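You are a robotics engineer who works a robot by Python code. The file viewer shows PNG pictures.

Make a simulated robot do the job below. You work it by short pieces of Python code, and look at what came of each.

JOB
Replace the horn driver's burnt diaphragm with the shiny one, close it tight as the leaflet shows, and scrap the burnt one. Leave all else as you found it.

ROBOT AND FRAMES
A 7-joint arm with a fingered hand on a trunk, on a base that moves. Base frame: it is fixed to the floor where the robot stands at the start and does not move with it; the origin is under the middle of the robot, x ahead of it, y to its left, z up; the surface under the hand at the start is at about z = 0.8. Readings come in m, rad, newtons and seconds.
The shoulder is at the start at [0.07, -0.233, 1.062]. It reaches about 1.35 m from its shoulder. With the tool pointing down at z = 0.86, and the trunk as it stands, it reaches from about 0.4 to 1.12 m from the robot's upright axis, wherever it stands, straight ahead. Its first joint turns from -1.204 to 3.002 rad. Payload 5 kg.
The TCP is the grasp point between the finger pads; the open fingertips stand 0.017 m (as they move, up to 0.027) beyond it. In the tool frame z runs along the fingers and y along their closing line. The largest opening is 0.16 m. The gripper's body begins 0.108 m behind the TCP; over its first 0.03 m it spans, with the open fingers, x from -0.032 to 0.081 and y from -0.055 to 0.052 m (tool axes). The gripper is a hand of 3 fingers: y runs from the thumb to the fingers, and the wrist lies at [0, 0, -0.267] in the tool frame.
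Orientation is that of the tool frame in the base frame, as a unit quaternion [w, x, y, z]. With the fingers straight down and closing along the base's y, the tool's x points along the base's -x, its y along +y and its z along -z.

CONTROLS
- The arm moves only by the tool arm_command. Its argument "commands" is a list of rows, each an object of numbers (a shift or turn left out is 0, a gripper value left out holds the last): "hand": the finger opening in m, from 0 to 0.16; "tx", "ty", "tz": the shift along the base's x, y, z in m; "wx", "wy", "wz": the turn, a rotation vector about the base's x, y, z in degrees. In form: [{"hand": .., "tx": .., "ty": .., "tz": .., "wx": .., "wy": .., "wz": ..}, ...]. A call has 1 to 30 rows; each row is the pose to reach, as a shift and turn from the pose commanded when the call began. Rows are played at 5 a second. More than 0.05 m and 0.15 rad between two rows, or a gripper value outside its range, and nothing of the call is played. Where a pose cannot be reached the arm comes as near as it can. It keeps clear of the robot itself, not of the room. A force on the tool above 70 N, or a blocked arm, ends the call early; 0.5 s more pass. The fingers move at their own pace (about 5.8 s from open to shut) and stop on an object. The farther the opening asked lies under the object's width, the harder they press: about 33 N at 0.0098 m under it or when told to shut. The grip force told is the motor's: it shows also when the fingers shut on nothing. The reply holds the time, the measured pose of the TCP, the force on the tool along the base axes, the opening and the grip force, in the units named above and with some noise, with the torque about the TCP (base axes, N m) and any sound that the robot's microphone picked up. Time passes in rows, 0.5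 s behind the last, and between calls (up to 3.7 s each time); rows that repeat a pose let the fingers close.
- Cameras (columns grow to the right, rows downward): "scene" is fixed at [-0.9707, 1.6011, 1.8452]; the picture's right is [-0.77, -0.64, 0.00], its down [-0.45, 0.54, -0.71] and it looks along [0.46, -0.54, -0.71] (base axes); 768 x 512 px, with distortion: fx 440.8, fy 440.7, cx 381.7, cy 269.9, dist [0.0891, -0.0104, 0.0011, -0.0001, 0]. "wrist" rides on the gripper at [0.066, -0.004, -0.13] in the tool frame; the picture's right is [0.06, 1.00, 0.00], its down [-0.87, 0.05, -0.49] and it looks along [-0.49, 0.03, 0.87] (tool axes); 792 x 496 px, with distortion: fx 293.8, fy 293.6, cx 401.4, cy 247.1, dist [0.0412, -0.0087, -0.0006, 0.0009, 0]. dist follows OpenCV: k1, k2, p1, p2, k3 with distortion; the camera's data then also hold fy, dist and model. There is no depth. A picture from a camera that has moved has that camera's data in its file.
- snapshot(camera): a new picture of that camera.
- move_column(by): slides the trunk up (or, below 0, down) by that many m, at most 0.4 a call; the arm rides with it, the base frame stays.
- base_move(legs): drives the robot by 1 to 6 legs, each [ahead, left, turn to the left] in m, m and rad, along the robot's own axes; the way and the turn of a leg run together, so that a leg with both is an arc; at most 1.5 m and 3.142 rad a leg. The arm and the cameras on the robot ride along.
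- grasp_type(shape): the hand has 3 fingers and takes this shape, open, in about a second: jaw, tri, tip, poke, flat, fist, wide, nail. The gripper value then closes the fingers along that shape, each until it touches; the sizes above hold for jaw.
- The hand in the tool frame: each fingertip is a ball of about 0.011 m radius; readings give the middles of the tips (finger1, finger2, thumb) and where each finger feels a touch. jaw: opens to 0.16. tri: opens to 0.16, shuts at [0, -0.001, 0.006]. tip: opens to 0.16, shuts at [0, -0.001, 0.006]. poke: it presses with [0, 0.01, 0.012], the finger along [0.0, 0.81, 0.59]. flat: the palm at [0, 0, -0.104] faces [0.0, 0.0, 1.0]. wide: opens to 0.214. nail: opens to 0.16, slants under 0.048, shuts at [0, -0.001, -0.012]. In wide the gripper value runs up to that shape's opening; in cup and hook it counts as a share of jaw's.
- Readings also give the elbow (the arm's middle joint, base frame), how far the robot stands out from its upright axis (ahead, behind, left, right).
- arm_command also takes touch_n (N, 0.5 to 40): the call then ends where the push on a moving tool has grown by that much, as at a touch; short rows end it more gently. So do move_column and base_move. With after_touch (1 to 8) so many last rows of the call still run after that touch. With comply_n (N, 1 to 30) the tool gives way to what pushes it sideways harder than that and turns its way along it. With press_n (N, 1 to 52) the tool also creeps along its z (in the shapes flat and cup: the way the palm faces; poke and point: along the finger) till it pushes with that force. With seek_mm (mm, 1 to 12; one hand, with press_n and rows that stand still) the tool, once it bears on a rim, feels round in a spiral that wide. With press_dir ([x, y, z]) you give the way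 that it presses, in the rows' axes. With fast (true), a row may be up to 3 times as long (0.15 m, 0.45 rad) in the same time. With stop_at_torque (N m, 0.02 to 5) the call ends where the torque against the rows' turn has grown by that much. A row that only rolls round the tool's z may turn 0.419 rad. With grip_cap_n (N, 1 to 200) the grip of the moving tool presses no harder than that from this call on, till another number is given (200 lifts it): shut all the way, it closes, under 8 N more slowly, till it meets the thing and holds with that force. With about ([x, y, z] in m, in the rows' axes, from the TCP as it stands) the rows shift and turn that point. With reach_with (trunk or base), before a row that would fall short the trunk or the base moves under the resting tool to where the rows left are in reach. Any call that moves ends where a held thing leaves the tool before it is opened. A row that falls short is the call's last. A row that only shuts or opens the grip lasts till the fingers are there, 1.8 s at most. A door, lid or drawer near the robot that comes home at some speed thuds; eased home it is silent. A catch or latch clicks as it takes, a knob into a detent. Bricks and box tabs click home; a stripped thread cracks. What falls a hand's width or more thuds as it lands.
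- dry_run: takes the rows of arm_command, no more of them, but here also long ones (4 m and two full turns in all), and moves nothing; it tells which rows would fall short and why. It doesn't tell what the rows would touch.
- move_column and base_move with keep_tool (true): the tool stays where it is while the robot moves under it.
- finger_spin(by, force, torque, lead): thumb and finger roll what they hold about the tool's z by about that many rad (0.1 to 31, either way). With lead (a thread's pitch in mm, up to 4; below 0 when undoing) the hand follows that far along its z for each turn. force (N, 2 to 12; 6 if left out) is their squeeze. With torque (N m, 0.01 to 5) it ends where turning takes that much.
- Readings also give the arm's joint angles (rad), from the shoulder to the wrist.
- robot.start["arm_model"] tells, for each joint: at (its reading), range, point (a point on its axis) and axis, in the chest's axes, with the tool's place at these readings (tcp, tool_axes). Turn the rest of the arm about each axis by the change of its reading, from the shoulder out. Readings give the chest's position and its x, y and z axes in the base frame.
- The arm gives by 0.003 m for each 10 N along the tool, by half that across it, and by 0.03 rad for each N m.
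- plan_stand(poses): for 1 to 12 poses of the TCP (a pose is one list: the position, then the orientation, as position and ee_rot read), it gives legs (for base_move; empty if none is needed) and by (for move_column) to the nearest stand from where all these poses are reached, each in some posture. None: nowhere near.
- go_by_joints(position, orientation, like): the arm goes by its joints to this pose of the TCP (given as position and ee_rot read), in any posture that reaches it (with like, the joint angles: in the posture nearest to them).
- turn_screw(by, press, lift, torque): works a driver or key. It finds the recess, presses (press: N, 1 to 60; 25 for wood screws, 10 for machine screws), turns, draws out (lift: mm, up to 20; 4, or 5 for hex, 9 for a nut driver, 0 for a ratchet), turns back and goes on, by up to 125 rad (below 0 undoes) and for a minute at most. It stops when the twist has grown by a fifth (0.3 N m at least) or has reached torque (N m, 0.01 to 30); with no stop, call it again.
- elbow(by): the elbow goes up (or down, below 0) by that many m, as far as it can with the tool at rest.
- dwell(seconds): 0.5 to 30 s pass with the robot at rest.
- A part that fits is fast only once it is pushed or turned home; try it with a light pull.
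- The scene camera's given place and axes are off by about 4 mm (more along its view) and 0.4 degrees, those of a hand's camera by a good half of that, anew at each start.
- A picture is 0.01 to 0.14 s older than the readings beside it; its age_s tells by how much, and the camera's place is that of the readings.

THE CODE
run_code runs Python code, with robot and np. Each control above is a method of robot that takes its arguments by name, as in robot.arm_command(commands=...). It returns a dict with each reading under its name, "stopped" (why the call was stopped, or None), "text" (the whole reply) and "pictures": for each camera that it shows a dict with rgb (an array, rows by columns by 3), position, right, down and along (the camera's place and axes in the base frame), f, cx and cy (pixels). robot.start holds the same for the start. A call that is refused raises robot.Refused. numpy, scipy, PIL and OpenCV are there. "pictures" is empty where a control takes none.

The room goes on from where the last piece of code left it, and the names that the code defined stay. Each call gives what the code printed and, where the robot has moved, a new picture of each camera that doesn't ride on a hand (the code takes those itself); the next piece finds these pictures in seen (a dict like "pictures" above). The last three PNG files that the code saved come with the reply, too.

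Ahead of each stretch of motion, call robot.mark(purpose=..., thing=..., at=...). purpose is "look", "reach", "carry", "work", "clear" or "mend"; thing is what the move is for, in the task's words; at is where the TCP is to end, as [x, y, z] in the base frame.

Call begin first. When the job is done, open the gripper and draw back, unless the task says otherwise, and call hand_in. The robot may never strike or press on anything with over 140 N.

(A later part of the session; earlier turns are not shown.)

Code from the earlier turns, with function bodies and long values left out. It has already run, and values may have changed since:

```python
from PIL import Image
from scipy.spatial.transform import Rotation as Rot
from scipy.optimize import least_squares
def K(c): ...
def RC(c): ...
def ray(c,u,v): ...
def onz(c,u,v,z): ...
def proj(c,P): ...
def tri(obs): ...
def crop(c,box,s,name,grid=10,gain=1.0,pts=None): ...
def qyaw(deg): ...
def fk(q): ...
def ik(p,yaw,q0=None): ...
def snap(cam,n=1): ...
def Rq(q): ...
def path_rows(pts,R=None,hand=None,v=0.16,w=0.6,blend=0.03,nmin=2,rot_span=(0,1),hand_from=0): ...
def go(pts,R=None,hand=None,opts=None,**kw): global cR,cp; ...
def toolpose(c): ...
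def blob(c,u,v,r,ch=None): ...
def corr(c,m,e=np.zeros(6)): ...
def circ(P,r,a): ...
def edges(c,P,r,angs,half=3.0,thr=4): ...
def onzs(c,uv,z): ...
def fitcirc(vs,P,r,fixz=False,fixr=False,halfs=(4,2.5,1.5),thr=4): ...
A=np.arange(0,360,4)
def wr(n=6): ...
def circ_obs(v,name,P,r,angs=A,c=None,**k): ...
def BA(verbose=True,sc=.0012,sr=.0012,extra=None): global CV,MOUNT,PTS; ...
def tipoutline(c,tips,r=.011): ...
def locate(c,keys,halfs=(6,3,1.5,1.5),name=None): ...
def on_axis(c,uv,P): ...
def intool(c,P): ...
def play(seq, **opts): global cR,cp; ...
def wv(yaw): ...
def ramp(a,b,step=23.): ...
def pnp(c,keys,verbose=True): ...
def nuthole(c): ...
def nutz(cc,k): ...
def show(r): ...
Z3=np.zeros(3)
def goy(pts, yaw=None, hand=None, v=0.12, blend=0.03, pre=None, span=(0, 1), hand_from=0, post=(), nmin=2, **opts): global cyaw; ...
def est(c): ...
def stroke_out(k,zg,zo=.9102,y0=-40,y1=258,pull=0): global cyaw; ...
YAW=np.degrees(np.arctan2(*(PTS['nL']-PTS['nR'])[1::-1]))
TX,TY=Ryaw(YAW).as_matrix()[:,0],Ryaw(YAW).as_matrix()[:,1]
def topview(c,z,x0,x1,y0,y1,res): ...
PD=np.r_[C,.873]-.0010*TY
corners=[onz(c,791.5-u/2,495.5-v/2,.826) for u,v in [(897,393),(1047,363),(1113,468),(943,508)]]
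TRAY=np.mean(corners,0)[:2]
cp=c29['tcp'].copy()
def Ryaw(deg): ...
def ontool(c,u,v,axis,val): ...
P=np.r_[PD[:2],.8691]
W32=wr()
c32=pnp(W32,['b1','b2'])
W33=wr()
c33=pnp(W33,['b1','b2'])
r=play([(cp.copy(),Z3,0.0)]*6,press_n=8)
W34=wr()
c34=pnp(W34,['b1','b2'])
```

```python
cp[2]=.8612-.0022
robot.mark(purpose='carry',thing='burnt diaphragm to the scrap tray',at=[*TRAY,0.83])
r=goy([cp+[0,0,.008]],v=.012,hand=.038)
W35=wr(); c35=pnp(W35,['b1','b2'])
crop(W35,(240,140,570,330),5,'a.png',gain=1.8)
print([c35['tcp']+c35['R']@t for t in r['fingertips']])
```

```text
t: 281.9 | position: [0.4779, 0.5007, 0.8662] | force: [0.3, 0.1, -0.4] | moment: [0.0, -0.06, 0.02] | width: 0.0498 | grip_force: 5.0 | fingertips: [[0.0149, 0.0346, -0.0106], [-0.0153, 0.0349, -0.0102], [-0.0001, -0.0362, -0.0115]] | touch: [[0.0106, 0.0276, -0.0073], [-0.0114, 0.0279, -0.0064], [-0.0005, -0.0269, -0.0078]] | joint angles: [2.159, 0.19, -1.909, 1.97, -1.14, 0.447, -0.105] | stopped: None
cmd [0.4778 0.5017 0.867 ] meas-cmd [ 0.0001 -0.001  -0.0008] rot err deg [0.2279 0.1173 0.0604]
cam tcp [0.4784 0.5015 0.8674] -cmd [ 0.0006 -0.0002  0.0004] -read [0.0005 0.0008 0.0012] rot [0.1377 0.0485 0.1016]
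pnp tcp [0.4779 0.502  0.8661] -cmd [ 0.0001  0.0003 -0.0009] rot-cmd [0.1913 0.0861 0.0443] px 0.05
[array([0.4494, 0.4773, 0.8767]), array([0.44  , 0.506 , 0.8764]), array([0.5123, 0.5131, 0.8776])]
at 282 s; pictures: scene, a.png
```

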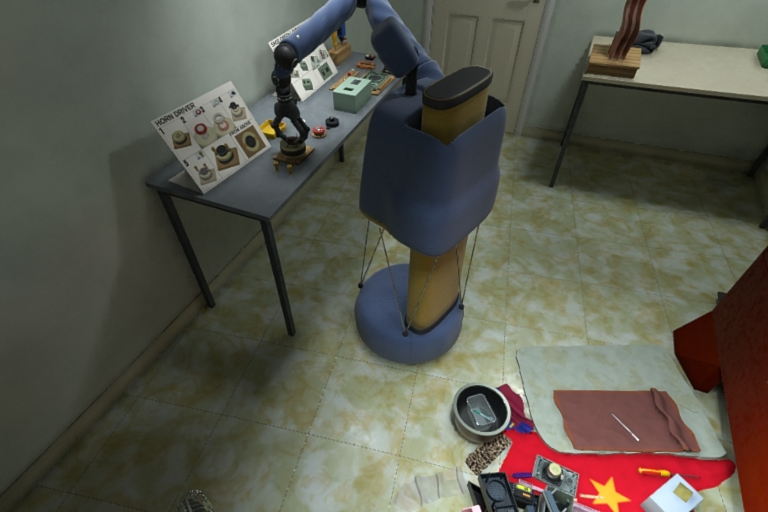

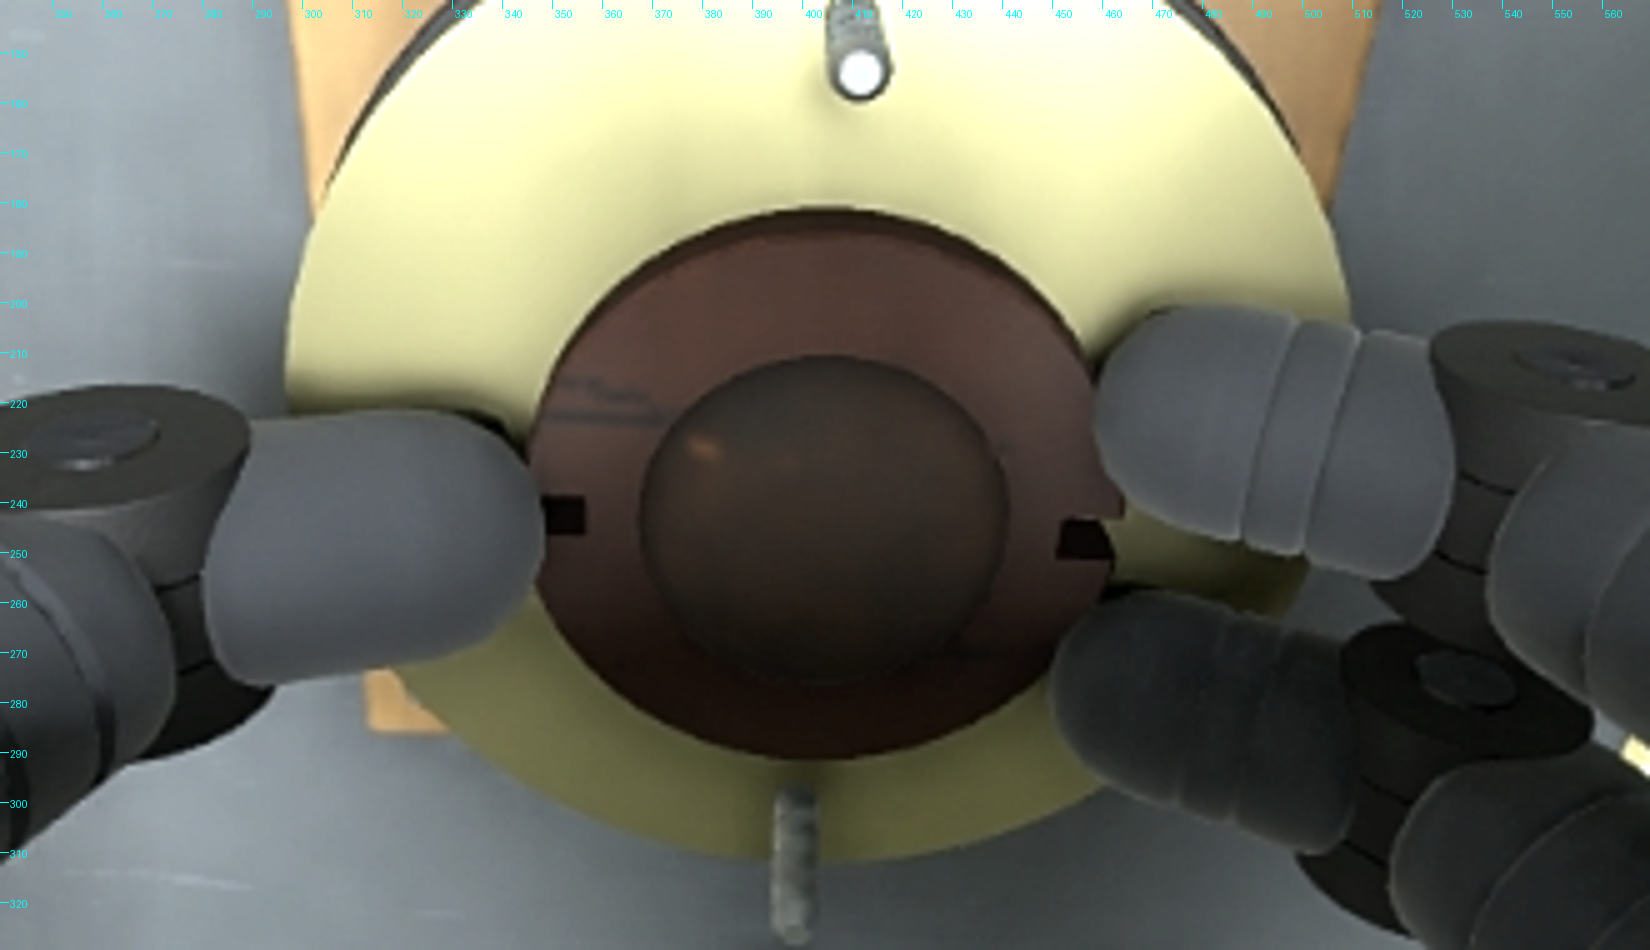

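```python
r=goy([np.r_[cp[:2],.898]],v=.05)
W36=wr(); c36=pnp(W36,['b1','b2'])
crop(W36,(240,140,570,330),5,'a.png',gain=1.8)
crop(snap('scene',4),(255,105,335,175),12,'b.png',gain=1.8)
print(robot.dry_run(commands=[dict(tx=TRAY[0]-cp[0],ty=TRAY[1]-cp[1],tz=z) for z in (0,-.08)])['text'])
```

```text
t: 283.3 | position: [0.4764, 0.5005, 0.8966] | force: [0.7, 0.6, -1.1] | moment: [0.04, 0.0, -0.01] | width: 0.0498 | grip_force: 5.4 | fingertips: [[0.0149, 0.0346, -0.0106], [-0.0146, 0.036, -0.0106], [-0.0001, -0.0362, -0.0115]] | touch: [[0.0125, 0.0282, -0.006], [-0.0111, 0.0276, -0.0063], [-0.0003, -0.0268, -0.0067]] | joint angles: [2.192, 0.199, -1.887, 1.958, -1.162, 0.492, -0.119] | stopped: None
cmd [0.4778 0.5017 0.898 ] meas-cmd [-0.0014 -0.0012 -0.0014] rot err deg [0.2279 0.1173 0.0604]
cam tcp [0.4787 0.502  0.8968] -cmd [ 0.0009  0.0003 -0.0012] -read [0.0023 0.0015 0.0002] rot [0.2266 0.0865 0.0387]
pnp tcp [0.4782 0.5016 0.8969] -cmd [ 0.0005 -0.0001 -0.0011] rot-cmd [0.229  0.0962 0.0174] px 0.06
every row is in reach
fingertips at the last pose, as now bent (base frame): [[0.68, 0.413, 0.827], [0.67, 0.441, 0.827], [0.743, 0.449, 0.829]]
at 283 s; pictures: scene, a.png, b.png
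```

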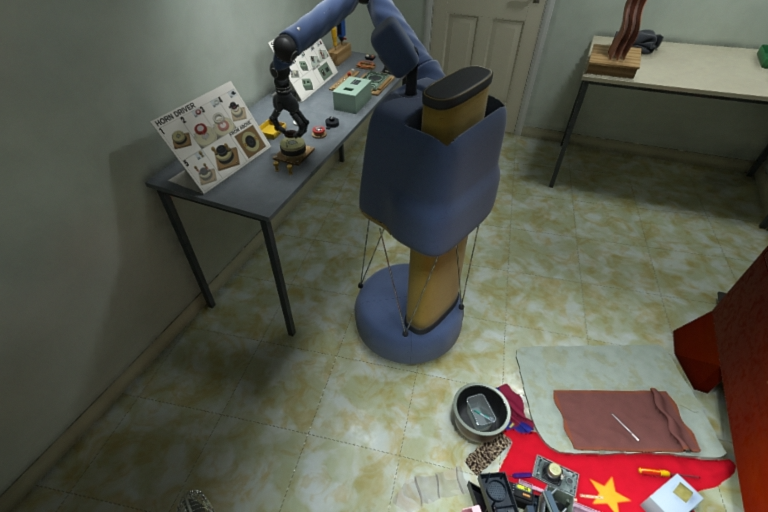

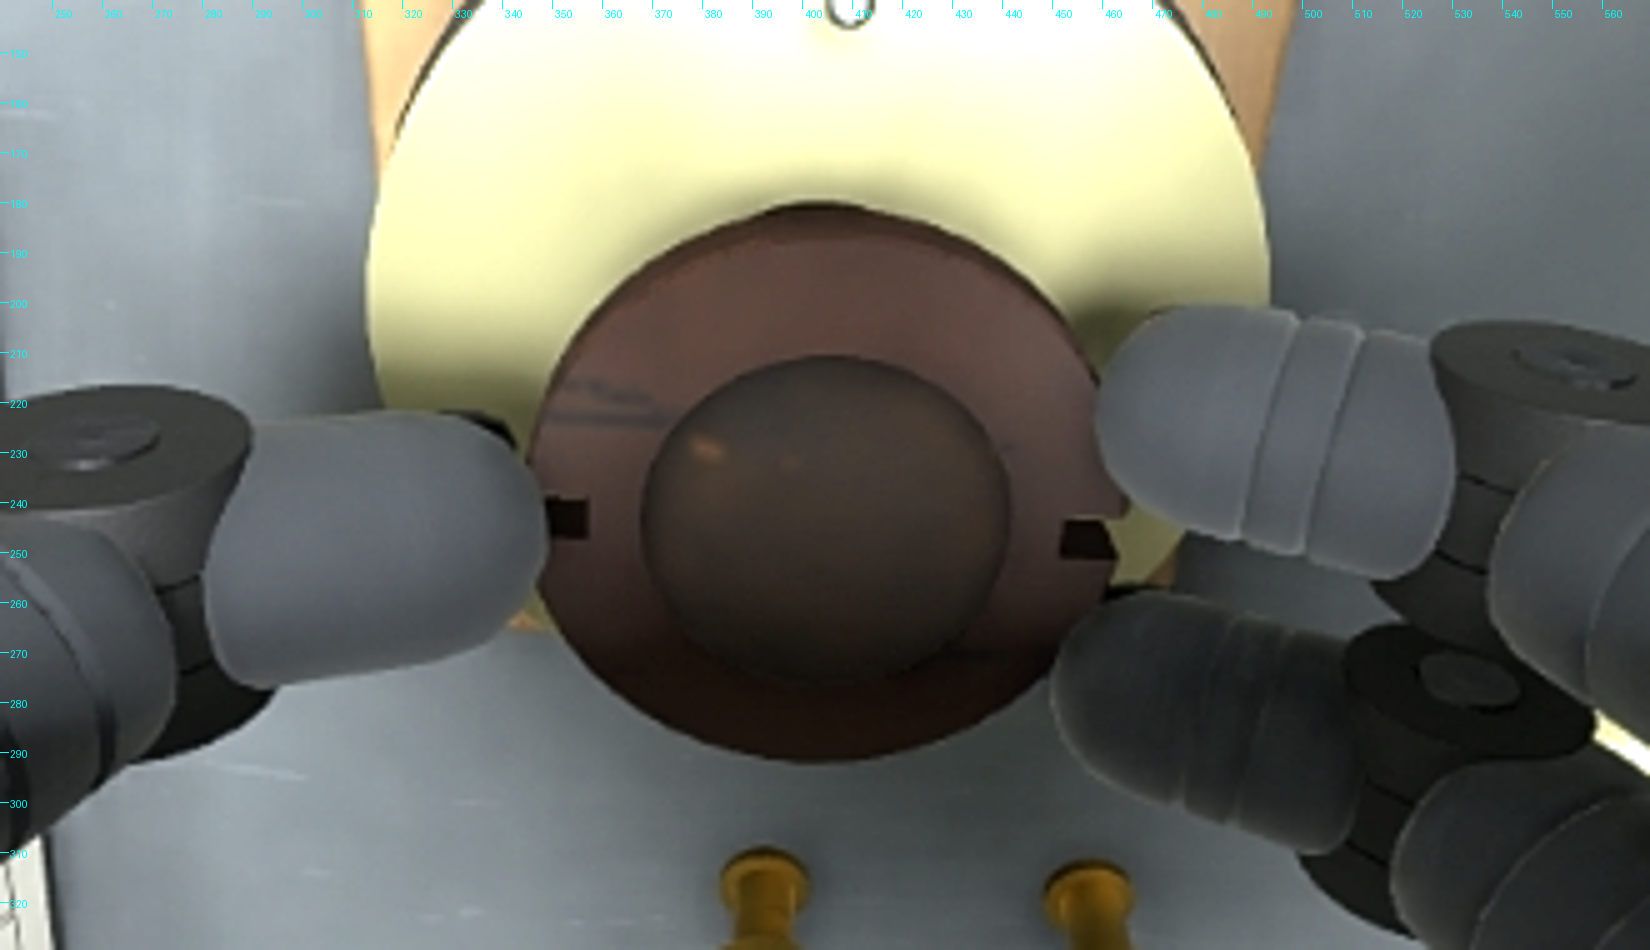

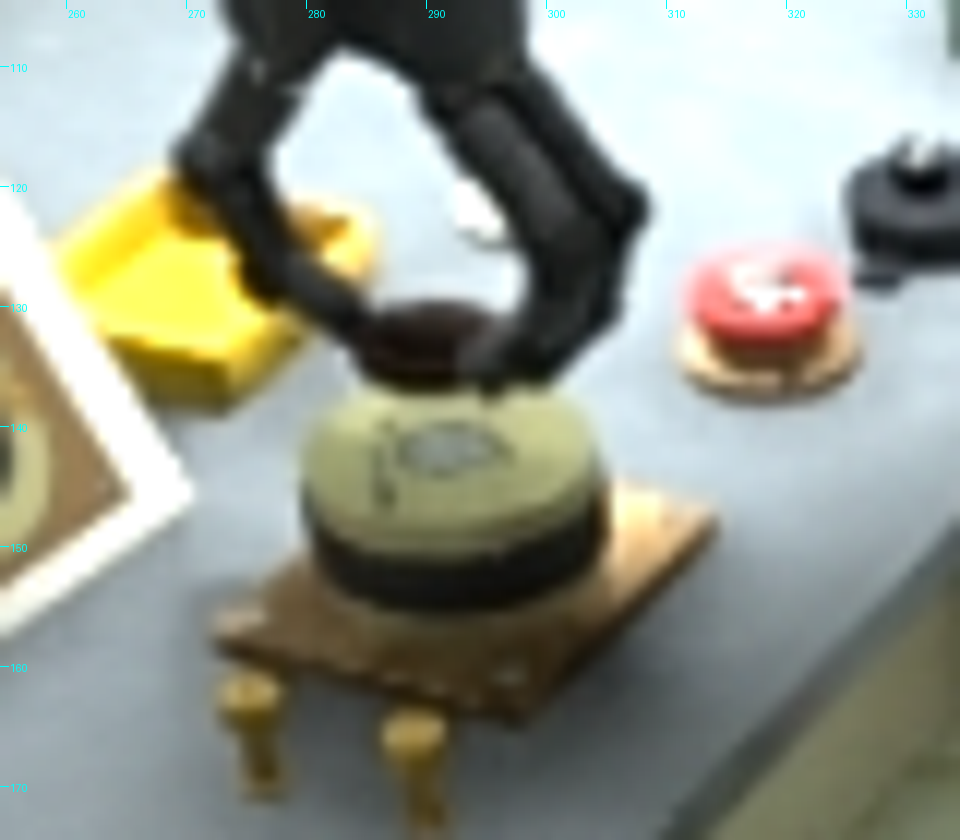

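```python
T=TRAY+.004*TX[:2]
r=goy([[.59,.44,.908],[*T,.895],[*T,.84]],v=.12,blend=.04)
W37=wr(); c37=est(W37)
crop(W37,(200,60,610,380),3,'a.png',gain=1.3,pts=proj(c37,corners))
```

```text
t: 286.2 | position: [0.6655, 0.4351, 0.897] | force: [0.1, 0.4, -1.1] | moment: [-0.02, 0.02, 0.02] | width: 0.0399 | grip_force: 2.0 | fingertips: [[0.0146, 0.0296, -0.0126], [-0.0145, 0.0301, -0.0122], [0.0004, -0.0306, -0.0131]] | joint angles: [2.161, 0.185, -2.08, 1.567, -1.19, 0.581, -0.543] | stopped in row 13: the held thing left the tool; the commanded pose is now the measured one | stopped: stopped in row 13: the held thing left the tool; the commanded pose is now the measured one
cmd [0.7112 0.434  0.84  ] meas-cmd [-0.0457  0.0011  0.057 ] rot err deg [-0.0496  0.3203  0.2206]
cam tcp [0.6666 0.4355 0.8979] -cmd [-0.0445  0.0014  0.0579] -read [0.0011 0.0004 0.0009] rot [-0.0091  0.1987  0.0579]
at 286 s; pictures: scene, a.png
```

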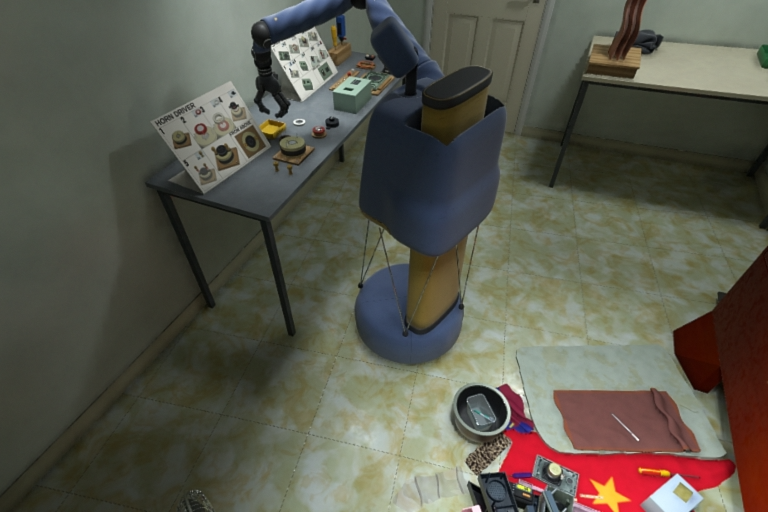

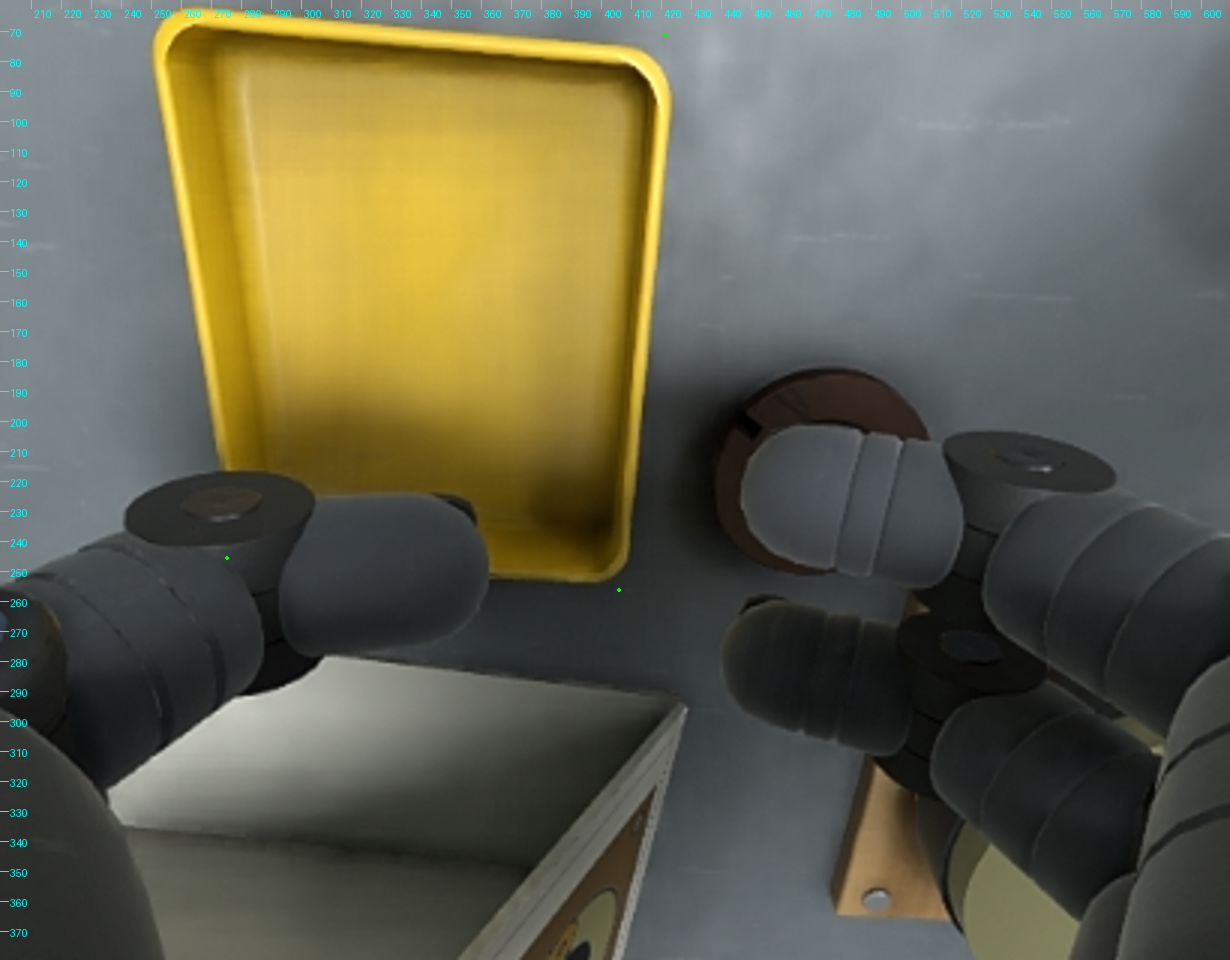

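```python
cp=c37['tcp'].copy(); cR=Rot.from_matrix(c37['R'])
W37=wr(12); c37=est(W37)
for z in (.808,.813,.818):
    p=onz(c37,474,219,z); x,E=fitcirc([(c37,np.r_[250:460:3])],p,.029,fixz=True,halfs=(4,2,1.2),thr=2)
crop(W37,(420,165,530,270),10,'a.png',gain=2.2,pts=E[0])
S1=snap('scene',8); crop(S1,(255,105,345,175),12,'b.png',gain=1.8)
```

```text
cam tcp [0.6666 0.4355 0.8979] -cmd [0.0006 0.0002 0.0004] -read [0.0011 0.0004 0.0009] rot [ 0.0201 -0.0608 -0.0814]
circle [598.13 441.57 808.    30.34] n [58] med 0.208
circle [600.53 440.16 813.    29.37] n [55] med 0.166
circle [601.81 438.16 818.    29.51] n [57] med 0.153
at 286 s; pictures: a.png, b.png
```

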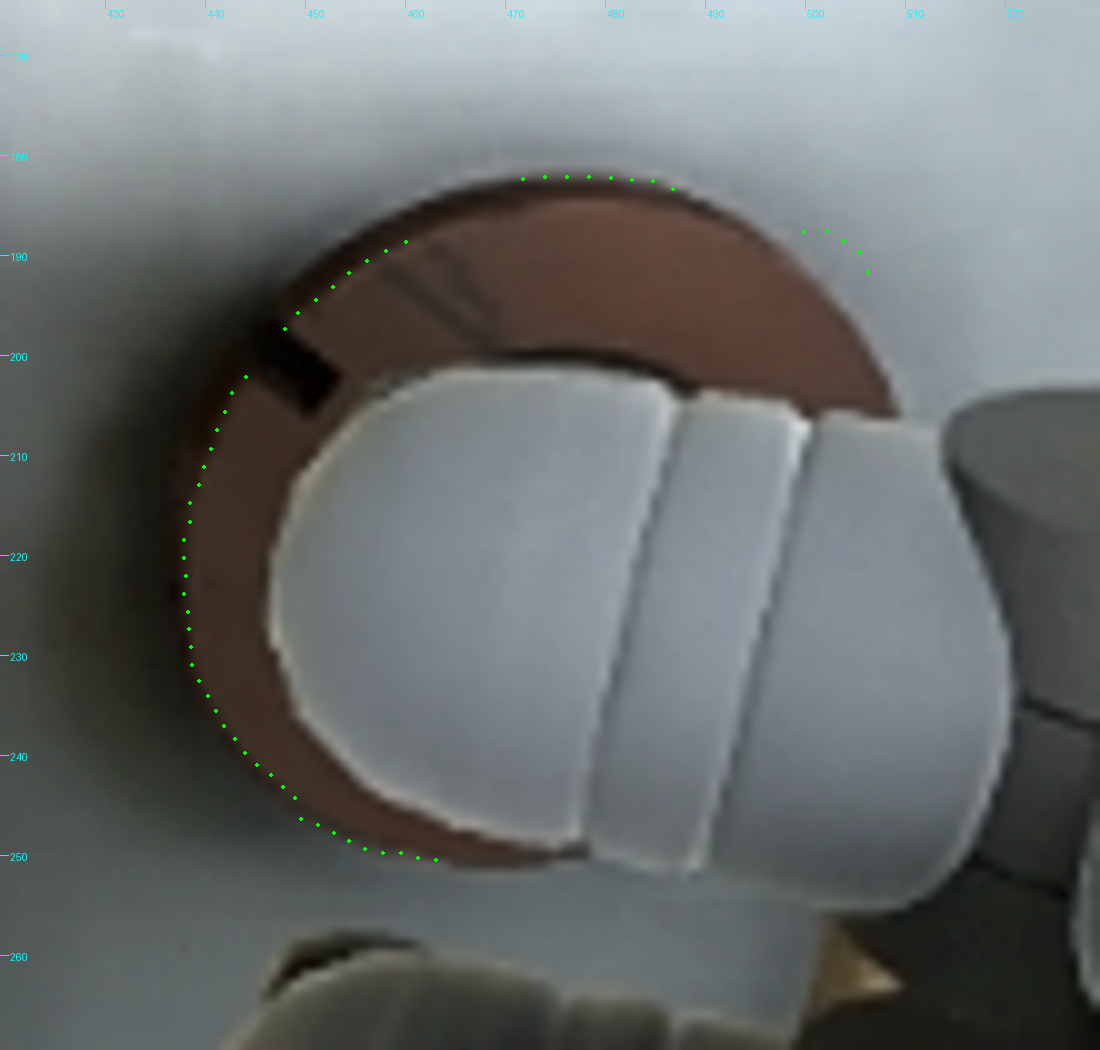

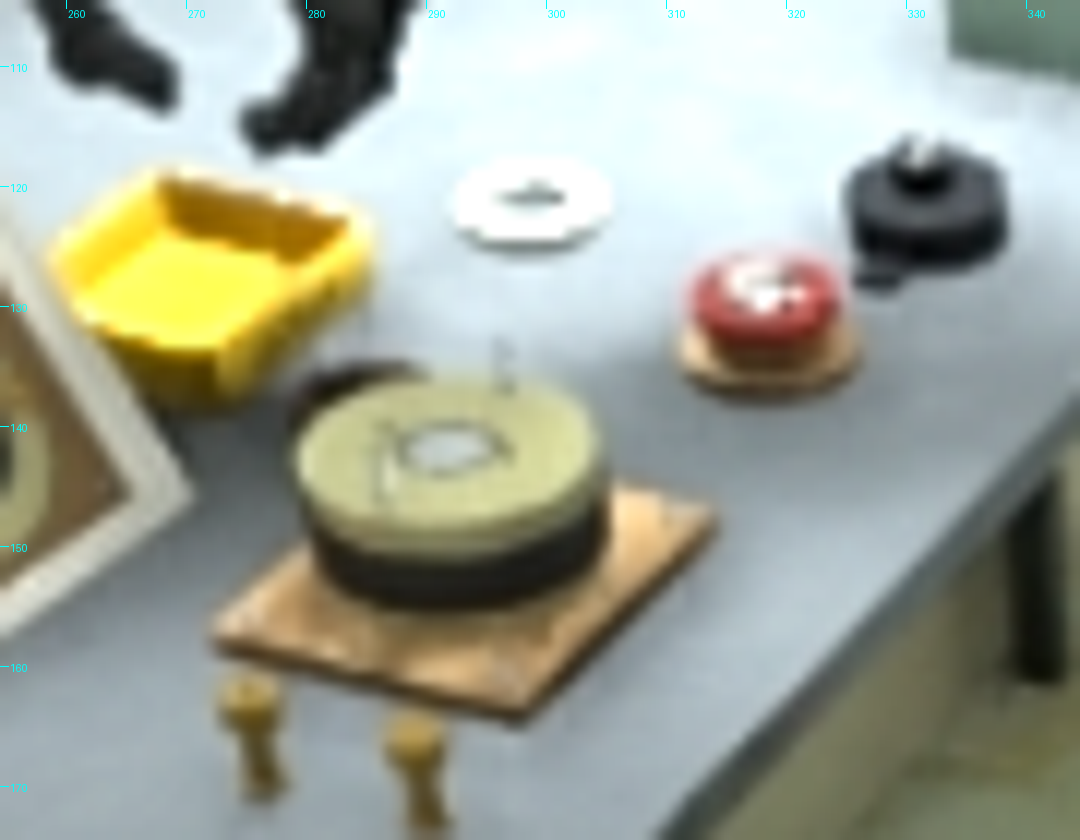

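```python
uv=[(448,197.2),(460,188.6),(478,184.0),(490,185.0),(500,191.3),(505,197),(509,205.5),(438,222),(441,235.5),(449,245),(460,250.3),(470,251.2),(441,207.4)]
for z in (.808,.812,.816,.820):
    Pp=onzs(c37,uv,z)[:,:2]; s=least_squares(lambda x:np.linalg.norm(Pp-x[:2],axis=1)-x[2],[.6,.44,.029]); print(z,s.x,np.std(s.fun))
def plane(c,a,b):
    o,d1=ray(c,*a);_,d2=ray(c,*b);n=np.cross(d1,d2);n/=np.linalg.norm(n);return n,n@o
pl=[plane(c37,(426,294),(352,380)),plane(CV['W0'],(700.5,115),(791,213)),plane(CV['W1'],(791.5-876/2,495.5-573/2),(791.5-879/2,495.5-60/2))]
for z in (.81,.87,.93,1.0,1.06):
    Aa=np.array([n[:2] for n,d in pl]); b=np.array([d-n[2]*z for n,d in pl]); print(z,np.linalg.lstsq(Aa,b,rcond=None)[:2])
```

```text
0.808 [0.5993 0.4421 0.0295] 0.00033647409719796817
0.812 [0.601  0.4408 0.029 ] 0.000330338358605237
0.816 [0.6027 0.4395 0.0284] 0.00032420262001237905
0.82 [0.6044 0.4383 0.0279] 0.0003180668814197132
0.81 (array([0.6058, 0.5285]), array([0.]))
0.87 (array([0.6401, 0.5353]), array([0.]))
0.93 (array([0.6744, 0.5422]), array([0.]))
1.0 (array([0.7144, 0.5502]), array([0.]))
1.06 (array([0.7487, 0.557 ]), array([0.]))
at 286 s; pictures: none, as the robot has not moved
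```

```python
B=np.array([.601,.4408]); Y2=YAW+90
robot.mark(purpose='mend',thing='pick up the fallen burnt diaphragm',at=[*B,0.805])
r=goy([[.61,.415,.89],[*B,.865],[*B,.835]],yaw=Y2,hand=.064,span=(0,.8))
W38=wr(); c38=est(W38)
Image.fromarray(W38['rgb']).resize((1584,992),Image.LANCZOS).save('b.png')
crop(W38,(290,130,510,300),6,'a.png',gain=2.0,pts=proj(c38,circ([*B,.812],.029,A)))
```

```text
t: 290.0 | position: [0.5988, 0.4422, 0.8364] | force: [-0.5, -0.2, -0.2] | moment: [0.01, 0.0, 0.01] | width: 0.0634 | grip_force: 0.1 | fingertips: [[0.0152, 0.0421, -0.0005], [-0.0151, 0.0434, 0.0002], [-0.0002, -0.044, -0.0019]] | joint angles: [2.243, 0.154, -2.243, 1.787, -0.901, 0.534, -1.861] | stopped: None
cmd [0.601  0.4408 0.835 ] meas-cmd [-0.0022  0.0014  0.0014] rot err deg [-0.0175  0.1133 -0.1059]
cam tcp [0.6008 0.4431 0.8363] -cmd [-0.0002  0.0023  0.0013] -read [ 0.002   0.0009 -0.0001] rot [ 0.1346 -0.0537 -0.237 ]
at 290 s; pictures: scene, b.png, a.png
```

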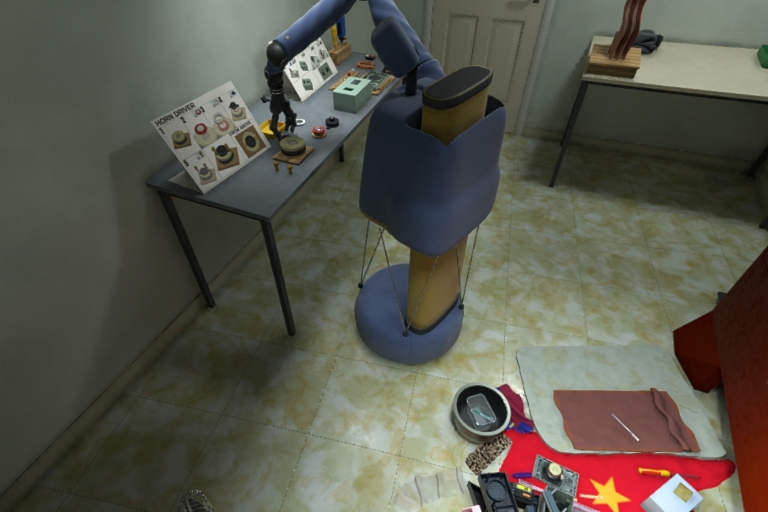

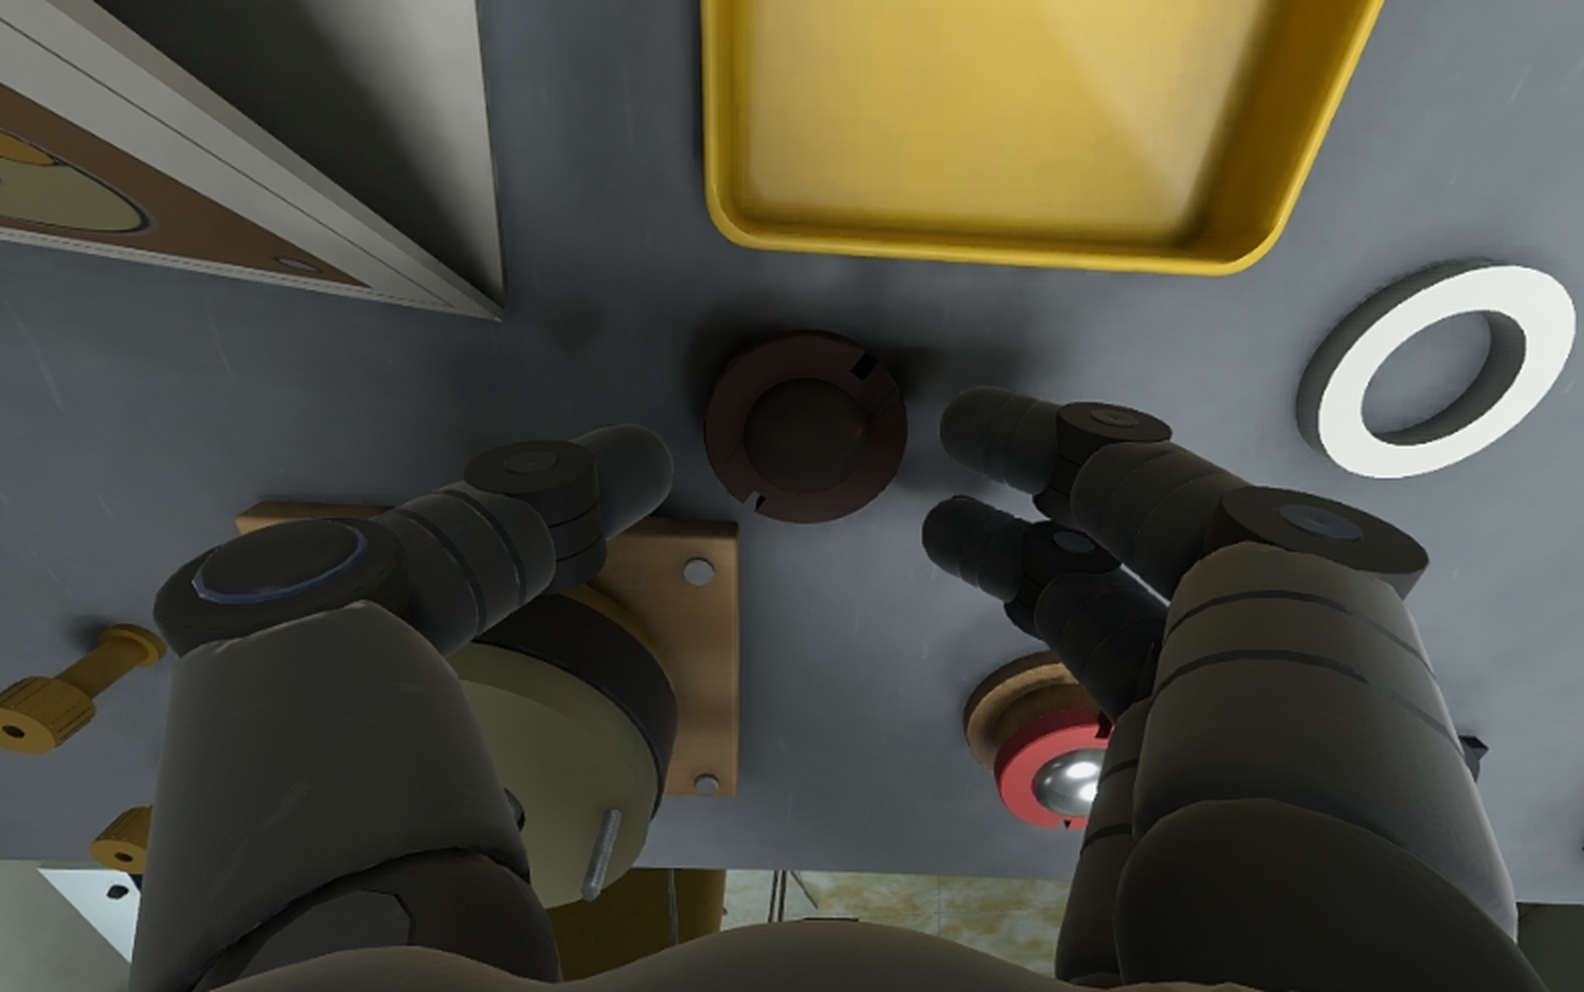

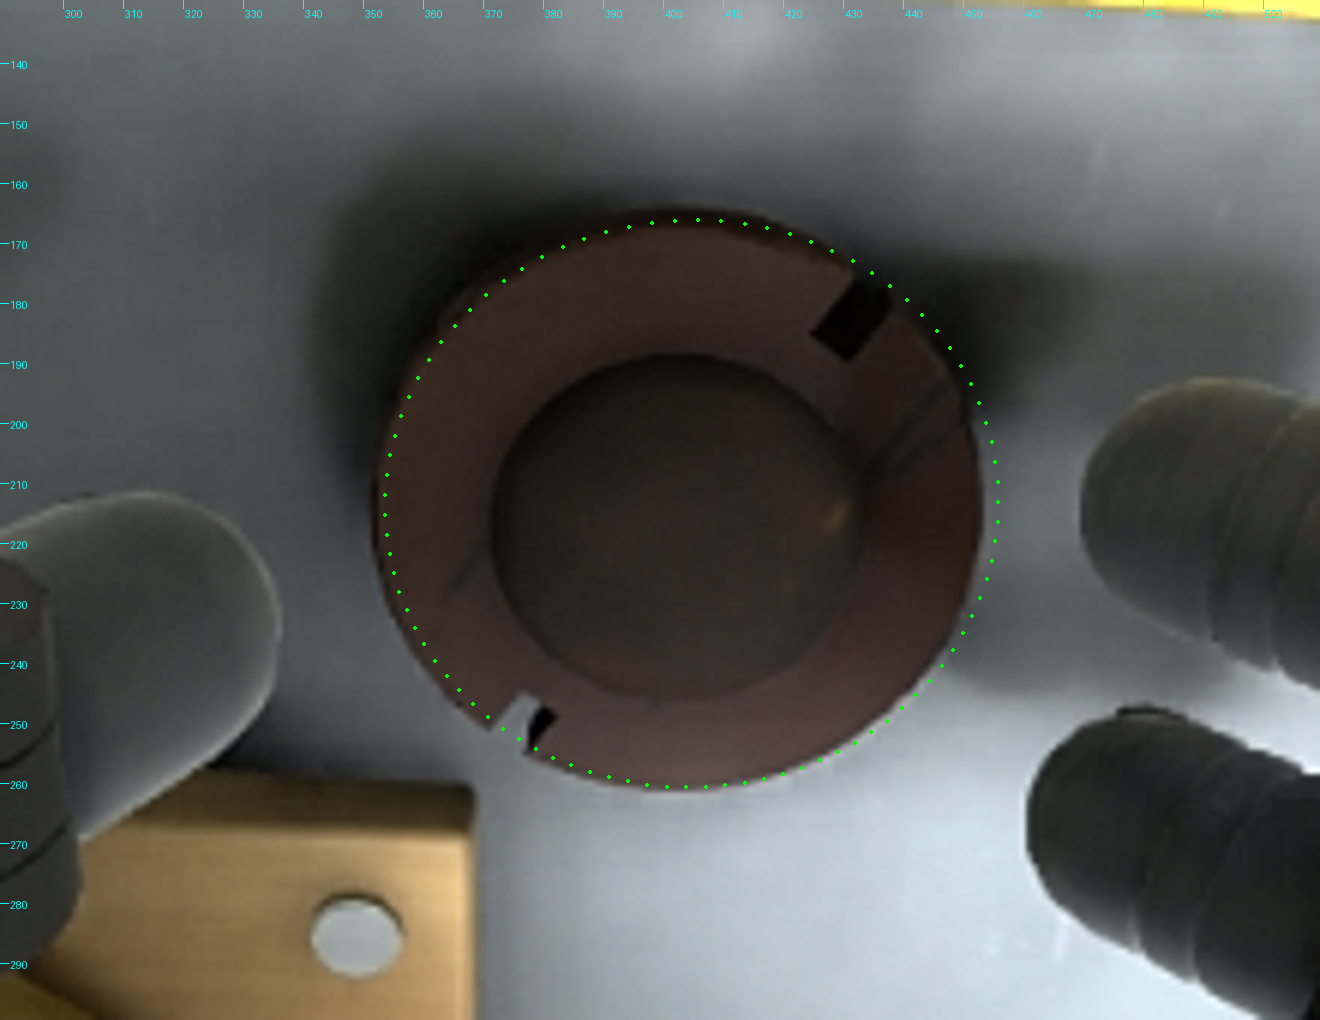

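```python
print(tri([(c37,451,205.8),(c38,424.5,185)]),tri([(c37,453.5,202),(c38,431,189.5)]))
cp=c38['tcp'].copy()-[0,0,.0005]; cR=Rot.from_matrix(c38['R'])
x,E=fitcirc([(c38,np.r_[110:290:3])],[.6006,.442,.811],.029,fixz=True,halfs=(3,2,1.2),thr=2)
TY2=Ryaw(Y2).as_matrix()[:,1]
P=np.r_[x[:2],.8105]-.001*TY2
r=goy([P],hand=.057,v=.04,touch_n=4)
if not r['stopped']:
    r=play([(P-[0,0,.003],Z3,.051),(P-[0,0,.006],Z3,.051)])
    r=play([(cp.copy(),Z3,None)]*2+[(cp.copy(),Z3,.038)]*5,press_n=5,grip_cap_n=7)
W39=wr(); c39=est(W39)
crop(W39,(240,140,570,330),5,'a.png',gain=2.0)
print([c39['tcp']+c39['R']@t for t in r['fingertips']])
```

```text
(array([0.622 , 0.4373, 0.8095]), [0.00023951075014903056, 0.00023951075014906284]) (array([0.6217, 0.4333, 0.8109]), [0.0005801506508774039, 0.0005801506508774124])
circle [599.65 441.78 811.    29.21] n [60] med 0.066
t: 291.7 | position: [0.5986, 0.4415, 0.8092] | force: [0.0, -0.1, -0.2] | moment: [0.01, -0.02, 0.04] | width: 0.0568 | grip_force: 0.0 | fingertips: [[0.0149, 0.0391, -0.0049], [-0.0147, 0.0389, -0.0049], [0.0008, -0.04, -0.0078]] | joint angles: [2.211, 0.152, -2.25, 1.792, -0.888, 0.497, -1.862] | stopped: None
cmd [0.5994 0.4427 0.8105] meas-cmd [-0.0008 -0.0012 -0.0013] rot err deg [0.1914 0.2615 0.347 ]
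t: 292.6 | position: [0.5988, 0.4415, 0.8051] | force: [-0.3, -0.9, 4.5] | moment: [-0.09, -0.02, -0.02] | width: 0.0548 | grip_force: 13.6 | fingertips: [[0.0147, 0.0355, -0.0076], [-0.0152, 0.0361, -0.0068], [0.0001, -0.0355, -0.0089]] | touch: [[0.0131, 0.0298, -0.0029], [-0.013, 0.0289, -0.0024], [-0.0001, -0.0272, -0.0069]] | joint angles: [2.204, 0.148, -2.253, 1.791, -0.888, 0.492, -1.862] | stopped: None
cmd [0.5994 0.4427 0.8045] meas-cmd [-0.0006 -0.0012  0.0006] rot err deg [0.0782 0.244  0.347 ]
t: 294.4 | position: [0.5996, 0.4429, 0.8052] | force: [-1.3, -0.2, 4.3] | mean force: [-0.43, -1.13, 4.56] | moment: [-0.09, -0.07, -0.04] | width: 0.0537 | grip_force: 6.8 | fingertips: [[0.0147, 0.0355, -0.0076], [-0.0152, 0.0361, -0.0068], [0.0005, -0.0369, -0.0089]] | touch: [[0.0137, 0.0297, -0.0006], [-0.0133, 0.028, -0.0053], [0.0, -0.0282, -0.0054]] | joint angles: [2.203, 0.148, -2.253, 1.791, -0.888, 0.49, -1.862] | stopped: None
cmd [0.5994 0.4427 0.8045] meas-cmd [0.0002 0.0002 0.0007] rot err deg [0.0957 0.1307 0.347 ]
cam tcp [0.5997 0.4426 0.8061] -cmd [ 0.0003 -0.0001  0.0016] -read [ 0.0001 -0.0003  0.0009] rot [ 0.0462 -0.0148  0.3054]
[array([0.6246, 0.4135, 0.8132]), array([0.5963, 0.4037, 0.8124]), array([0.5888, 0.478 , 0.8146])]
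at 294 s; pictures: scene, a.png
```

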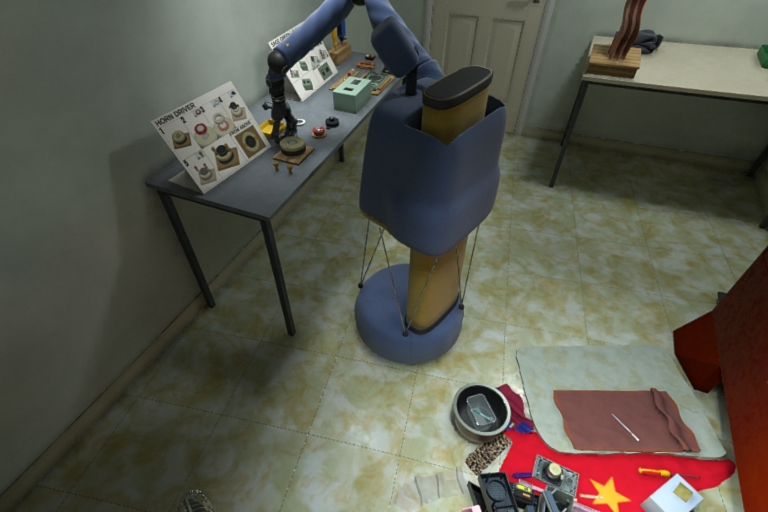

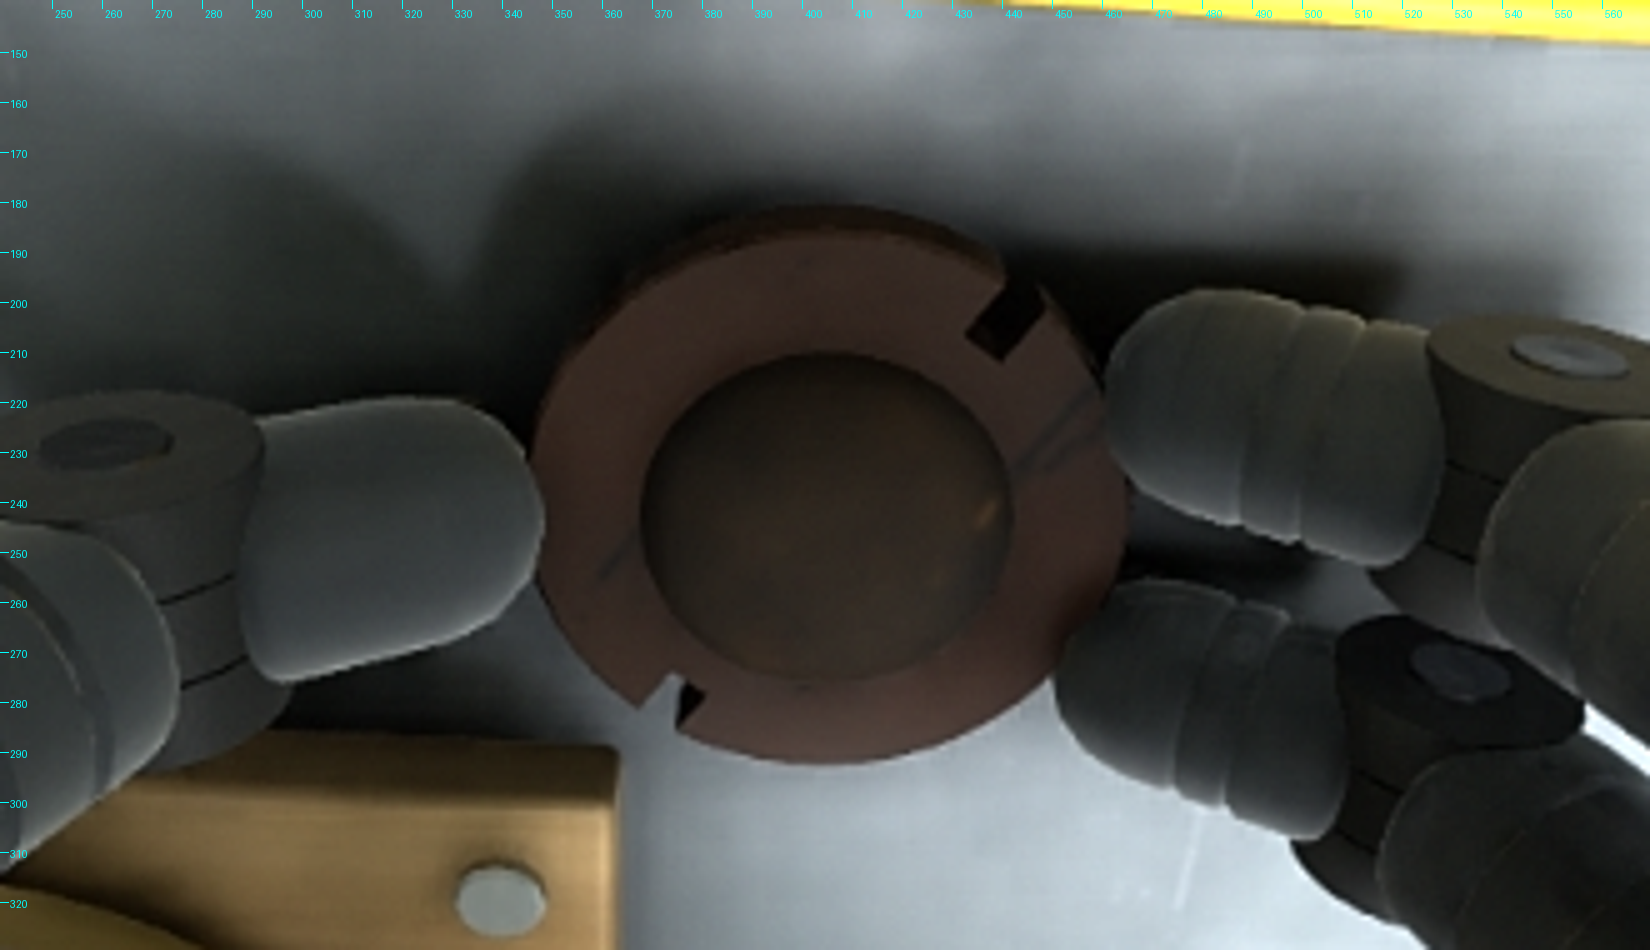

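```python
robot.mark(purpose='carry',thing='burnt diaphragm to the scrap tray',at=[*T,0.826])
r=goy([[*cp[:2],.85],[.635,.415,.855],[*T,.85],[*T,.826]],yaw=YAW,v=.09,blend=.025,span=(.17,.8))
W40=wr(); c40=est(W40)
crop(W40,(200,60,610,380),3,'a.png',gain=1.3,pts=proj(c40,corners))
```

```text
t: 299.0 | position: [0.7107, 0.4334, 0.8286] | force: [-0.6, 0.0, 8.0] | moment: [0.04, -0.15, 0.01] | width: 0.0538 | grip_force: 7.7 | fingertips: [[0.0153, 0.037, -0.0069], [-0.0153, 0.0379, -0.0078], [-0.0004, -0.0361, -0.0097]] | touch: [[0.0113, 0.0367, -0.005], [-0.0118, 0.0295, -0.0069], [-0.0002, -0.0349, -0.0058]] | joint angles: [2.053, 0.159, -2.114, 1.463, -1.161, 0.515, -0.606] | stopped: None
cmd [0.7112 0.434  0.826 ] meas-cmd [-0.0005 -0.0006  0.0026] rot err deg [ 0.345  -0.1106  0.3807]
cam tcp [0.7127 0.4337 0.8277] -cmd [ 0.0015 -0.0004  0.0017] -read [ 0.002   0.0003 -0.0009] rot [ 0.1185 -0.1137  0.1903]
at 299 s; pictures: scene, a.png
```

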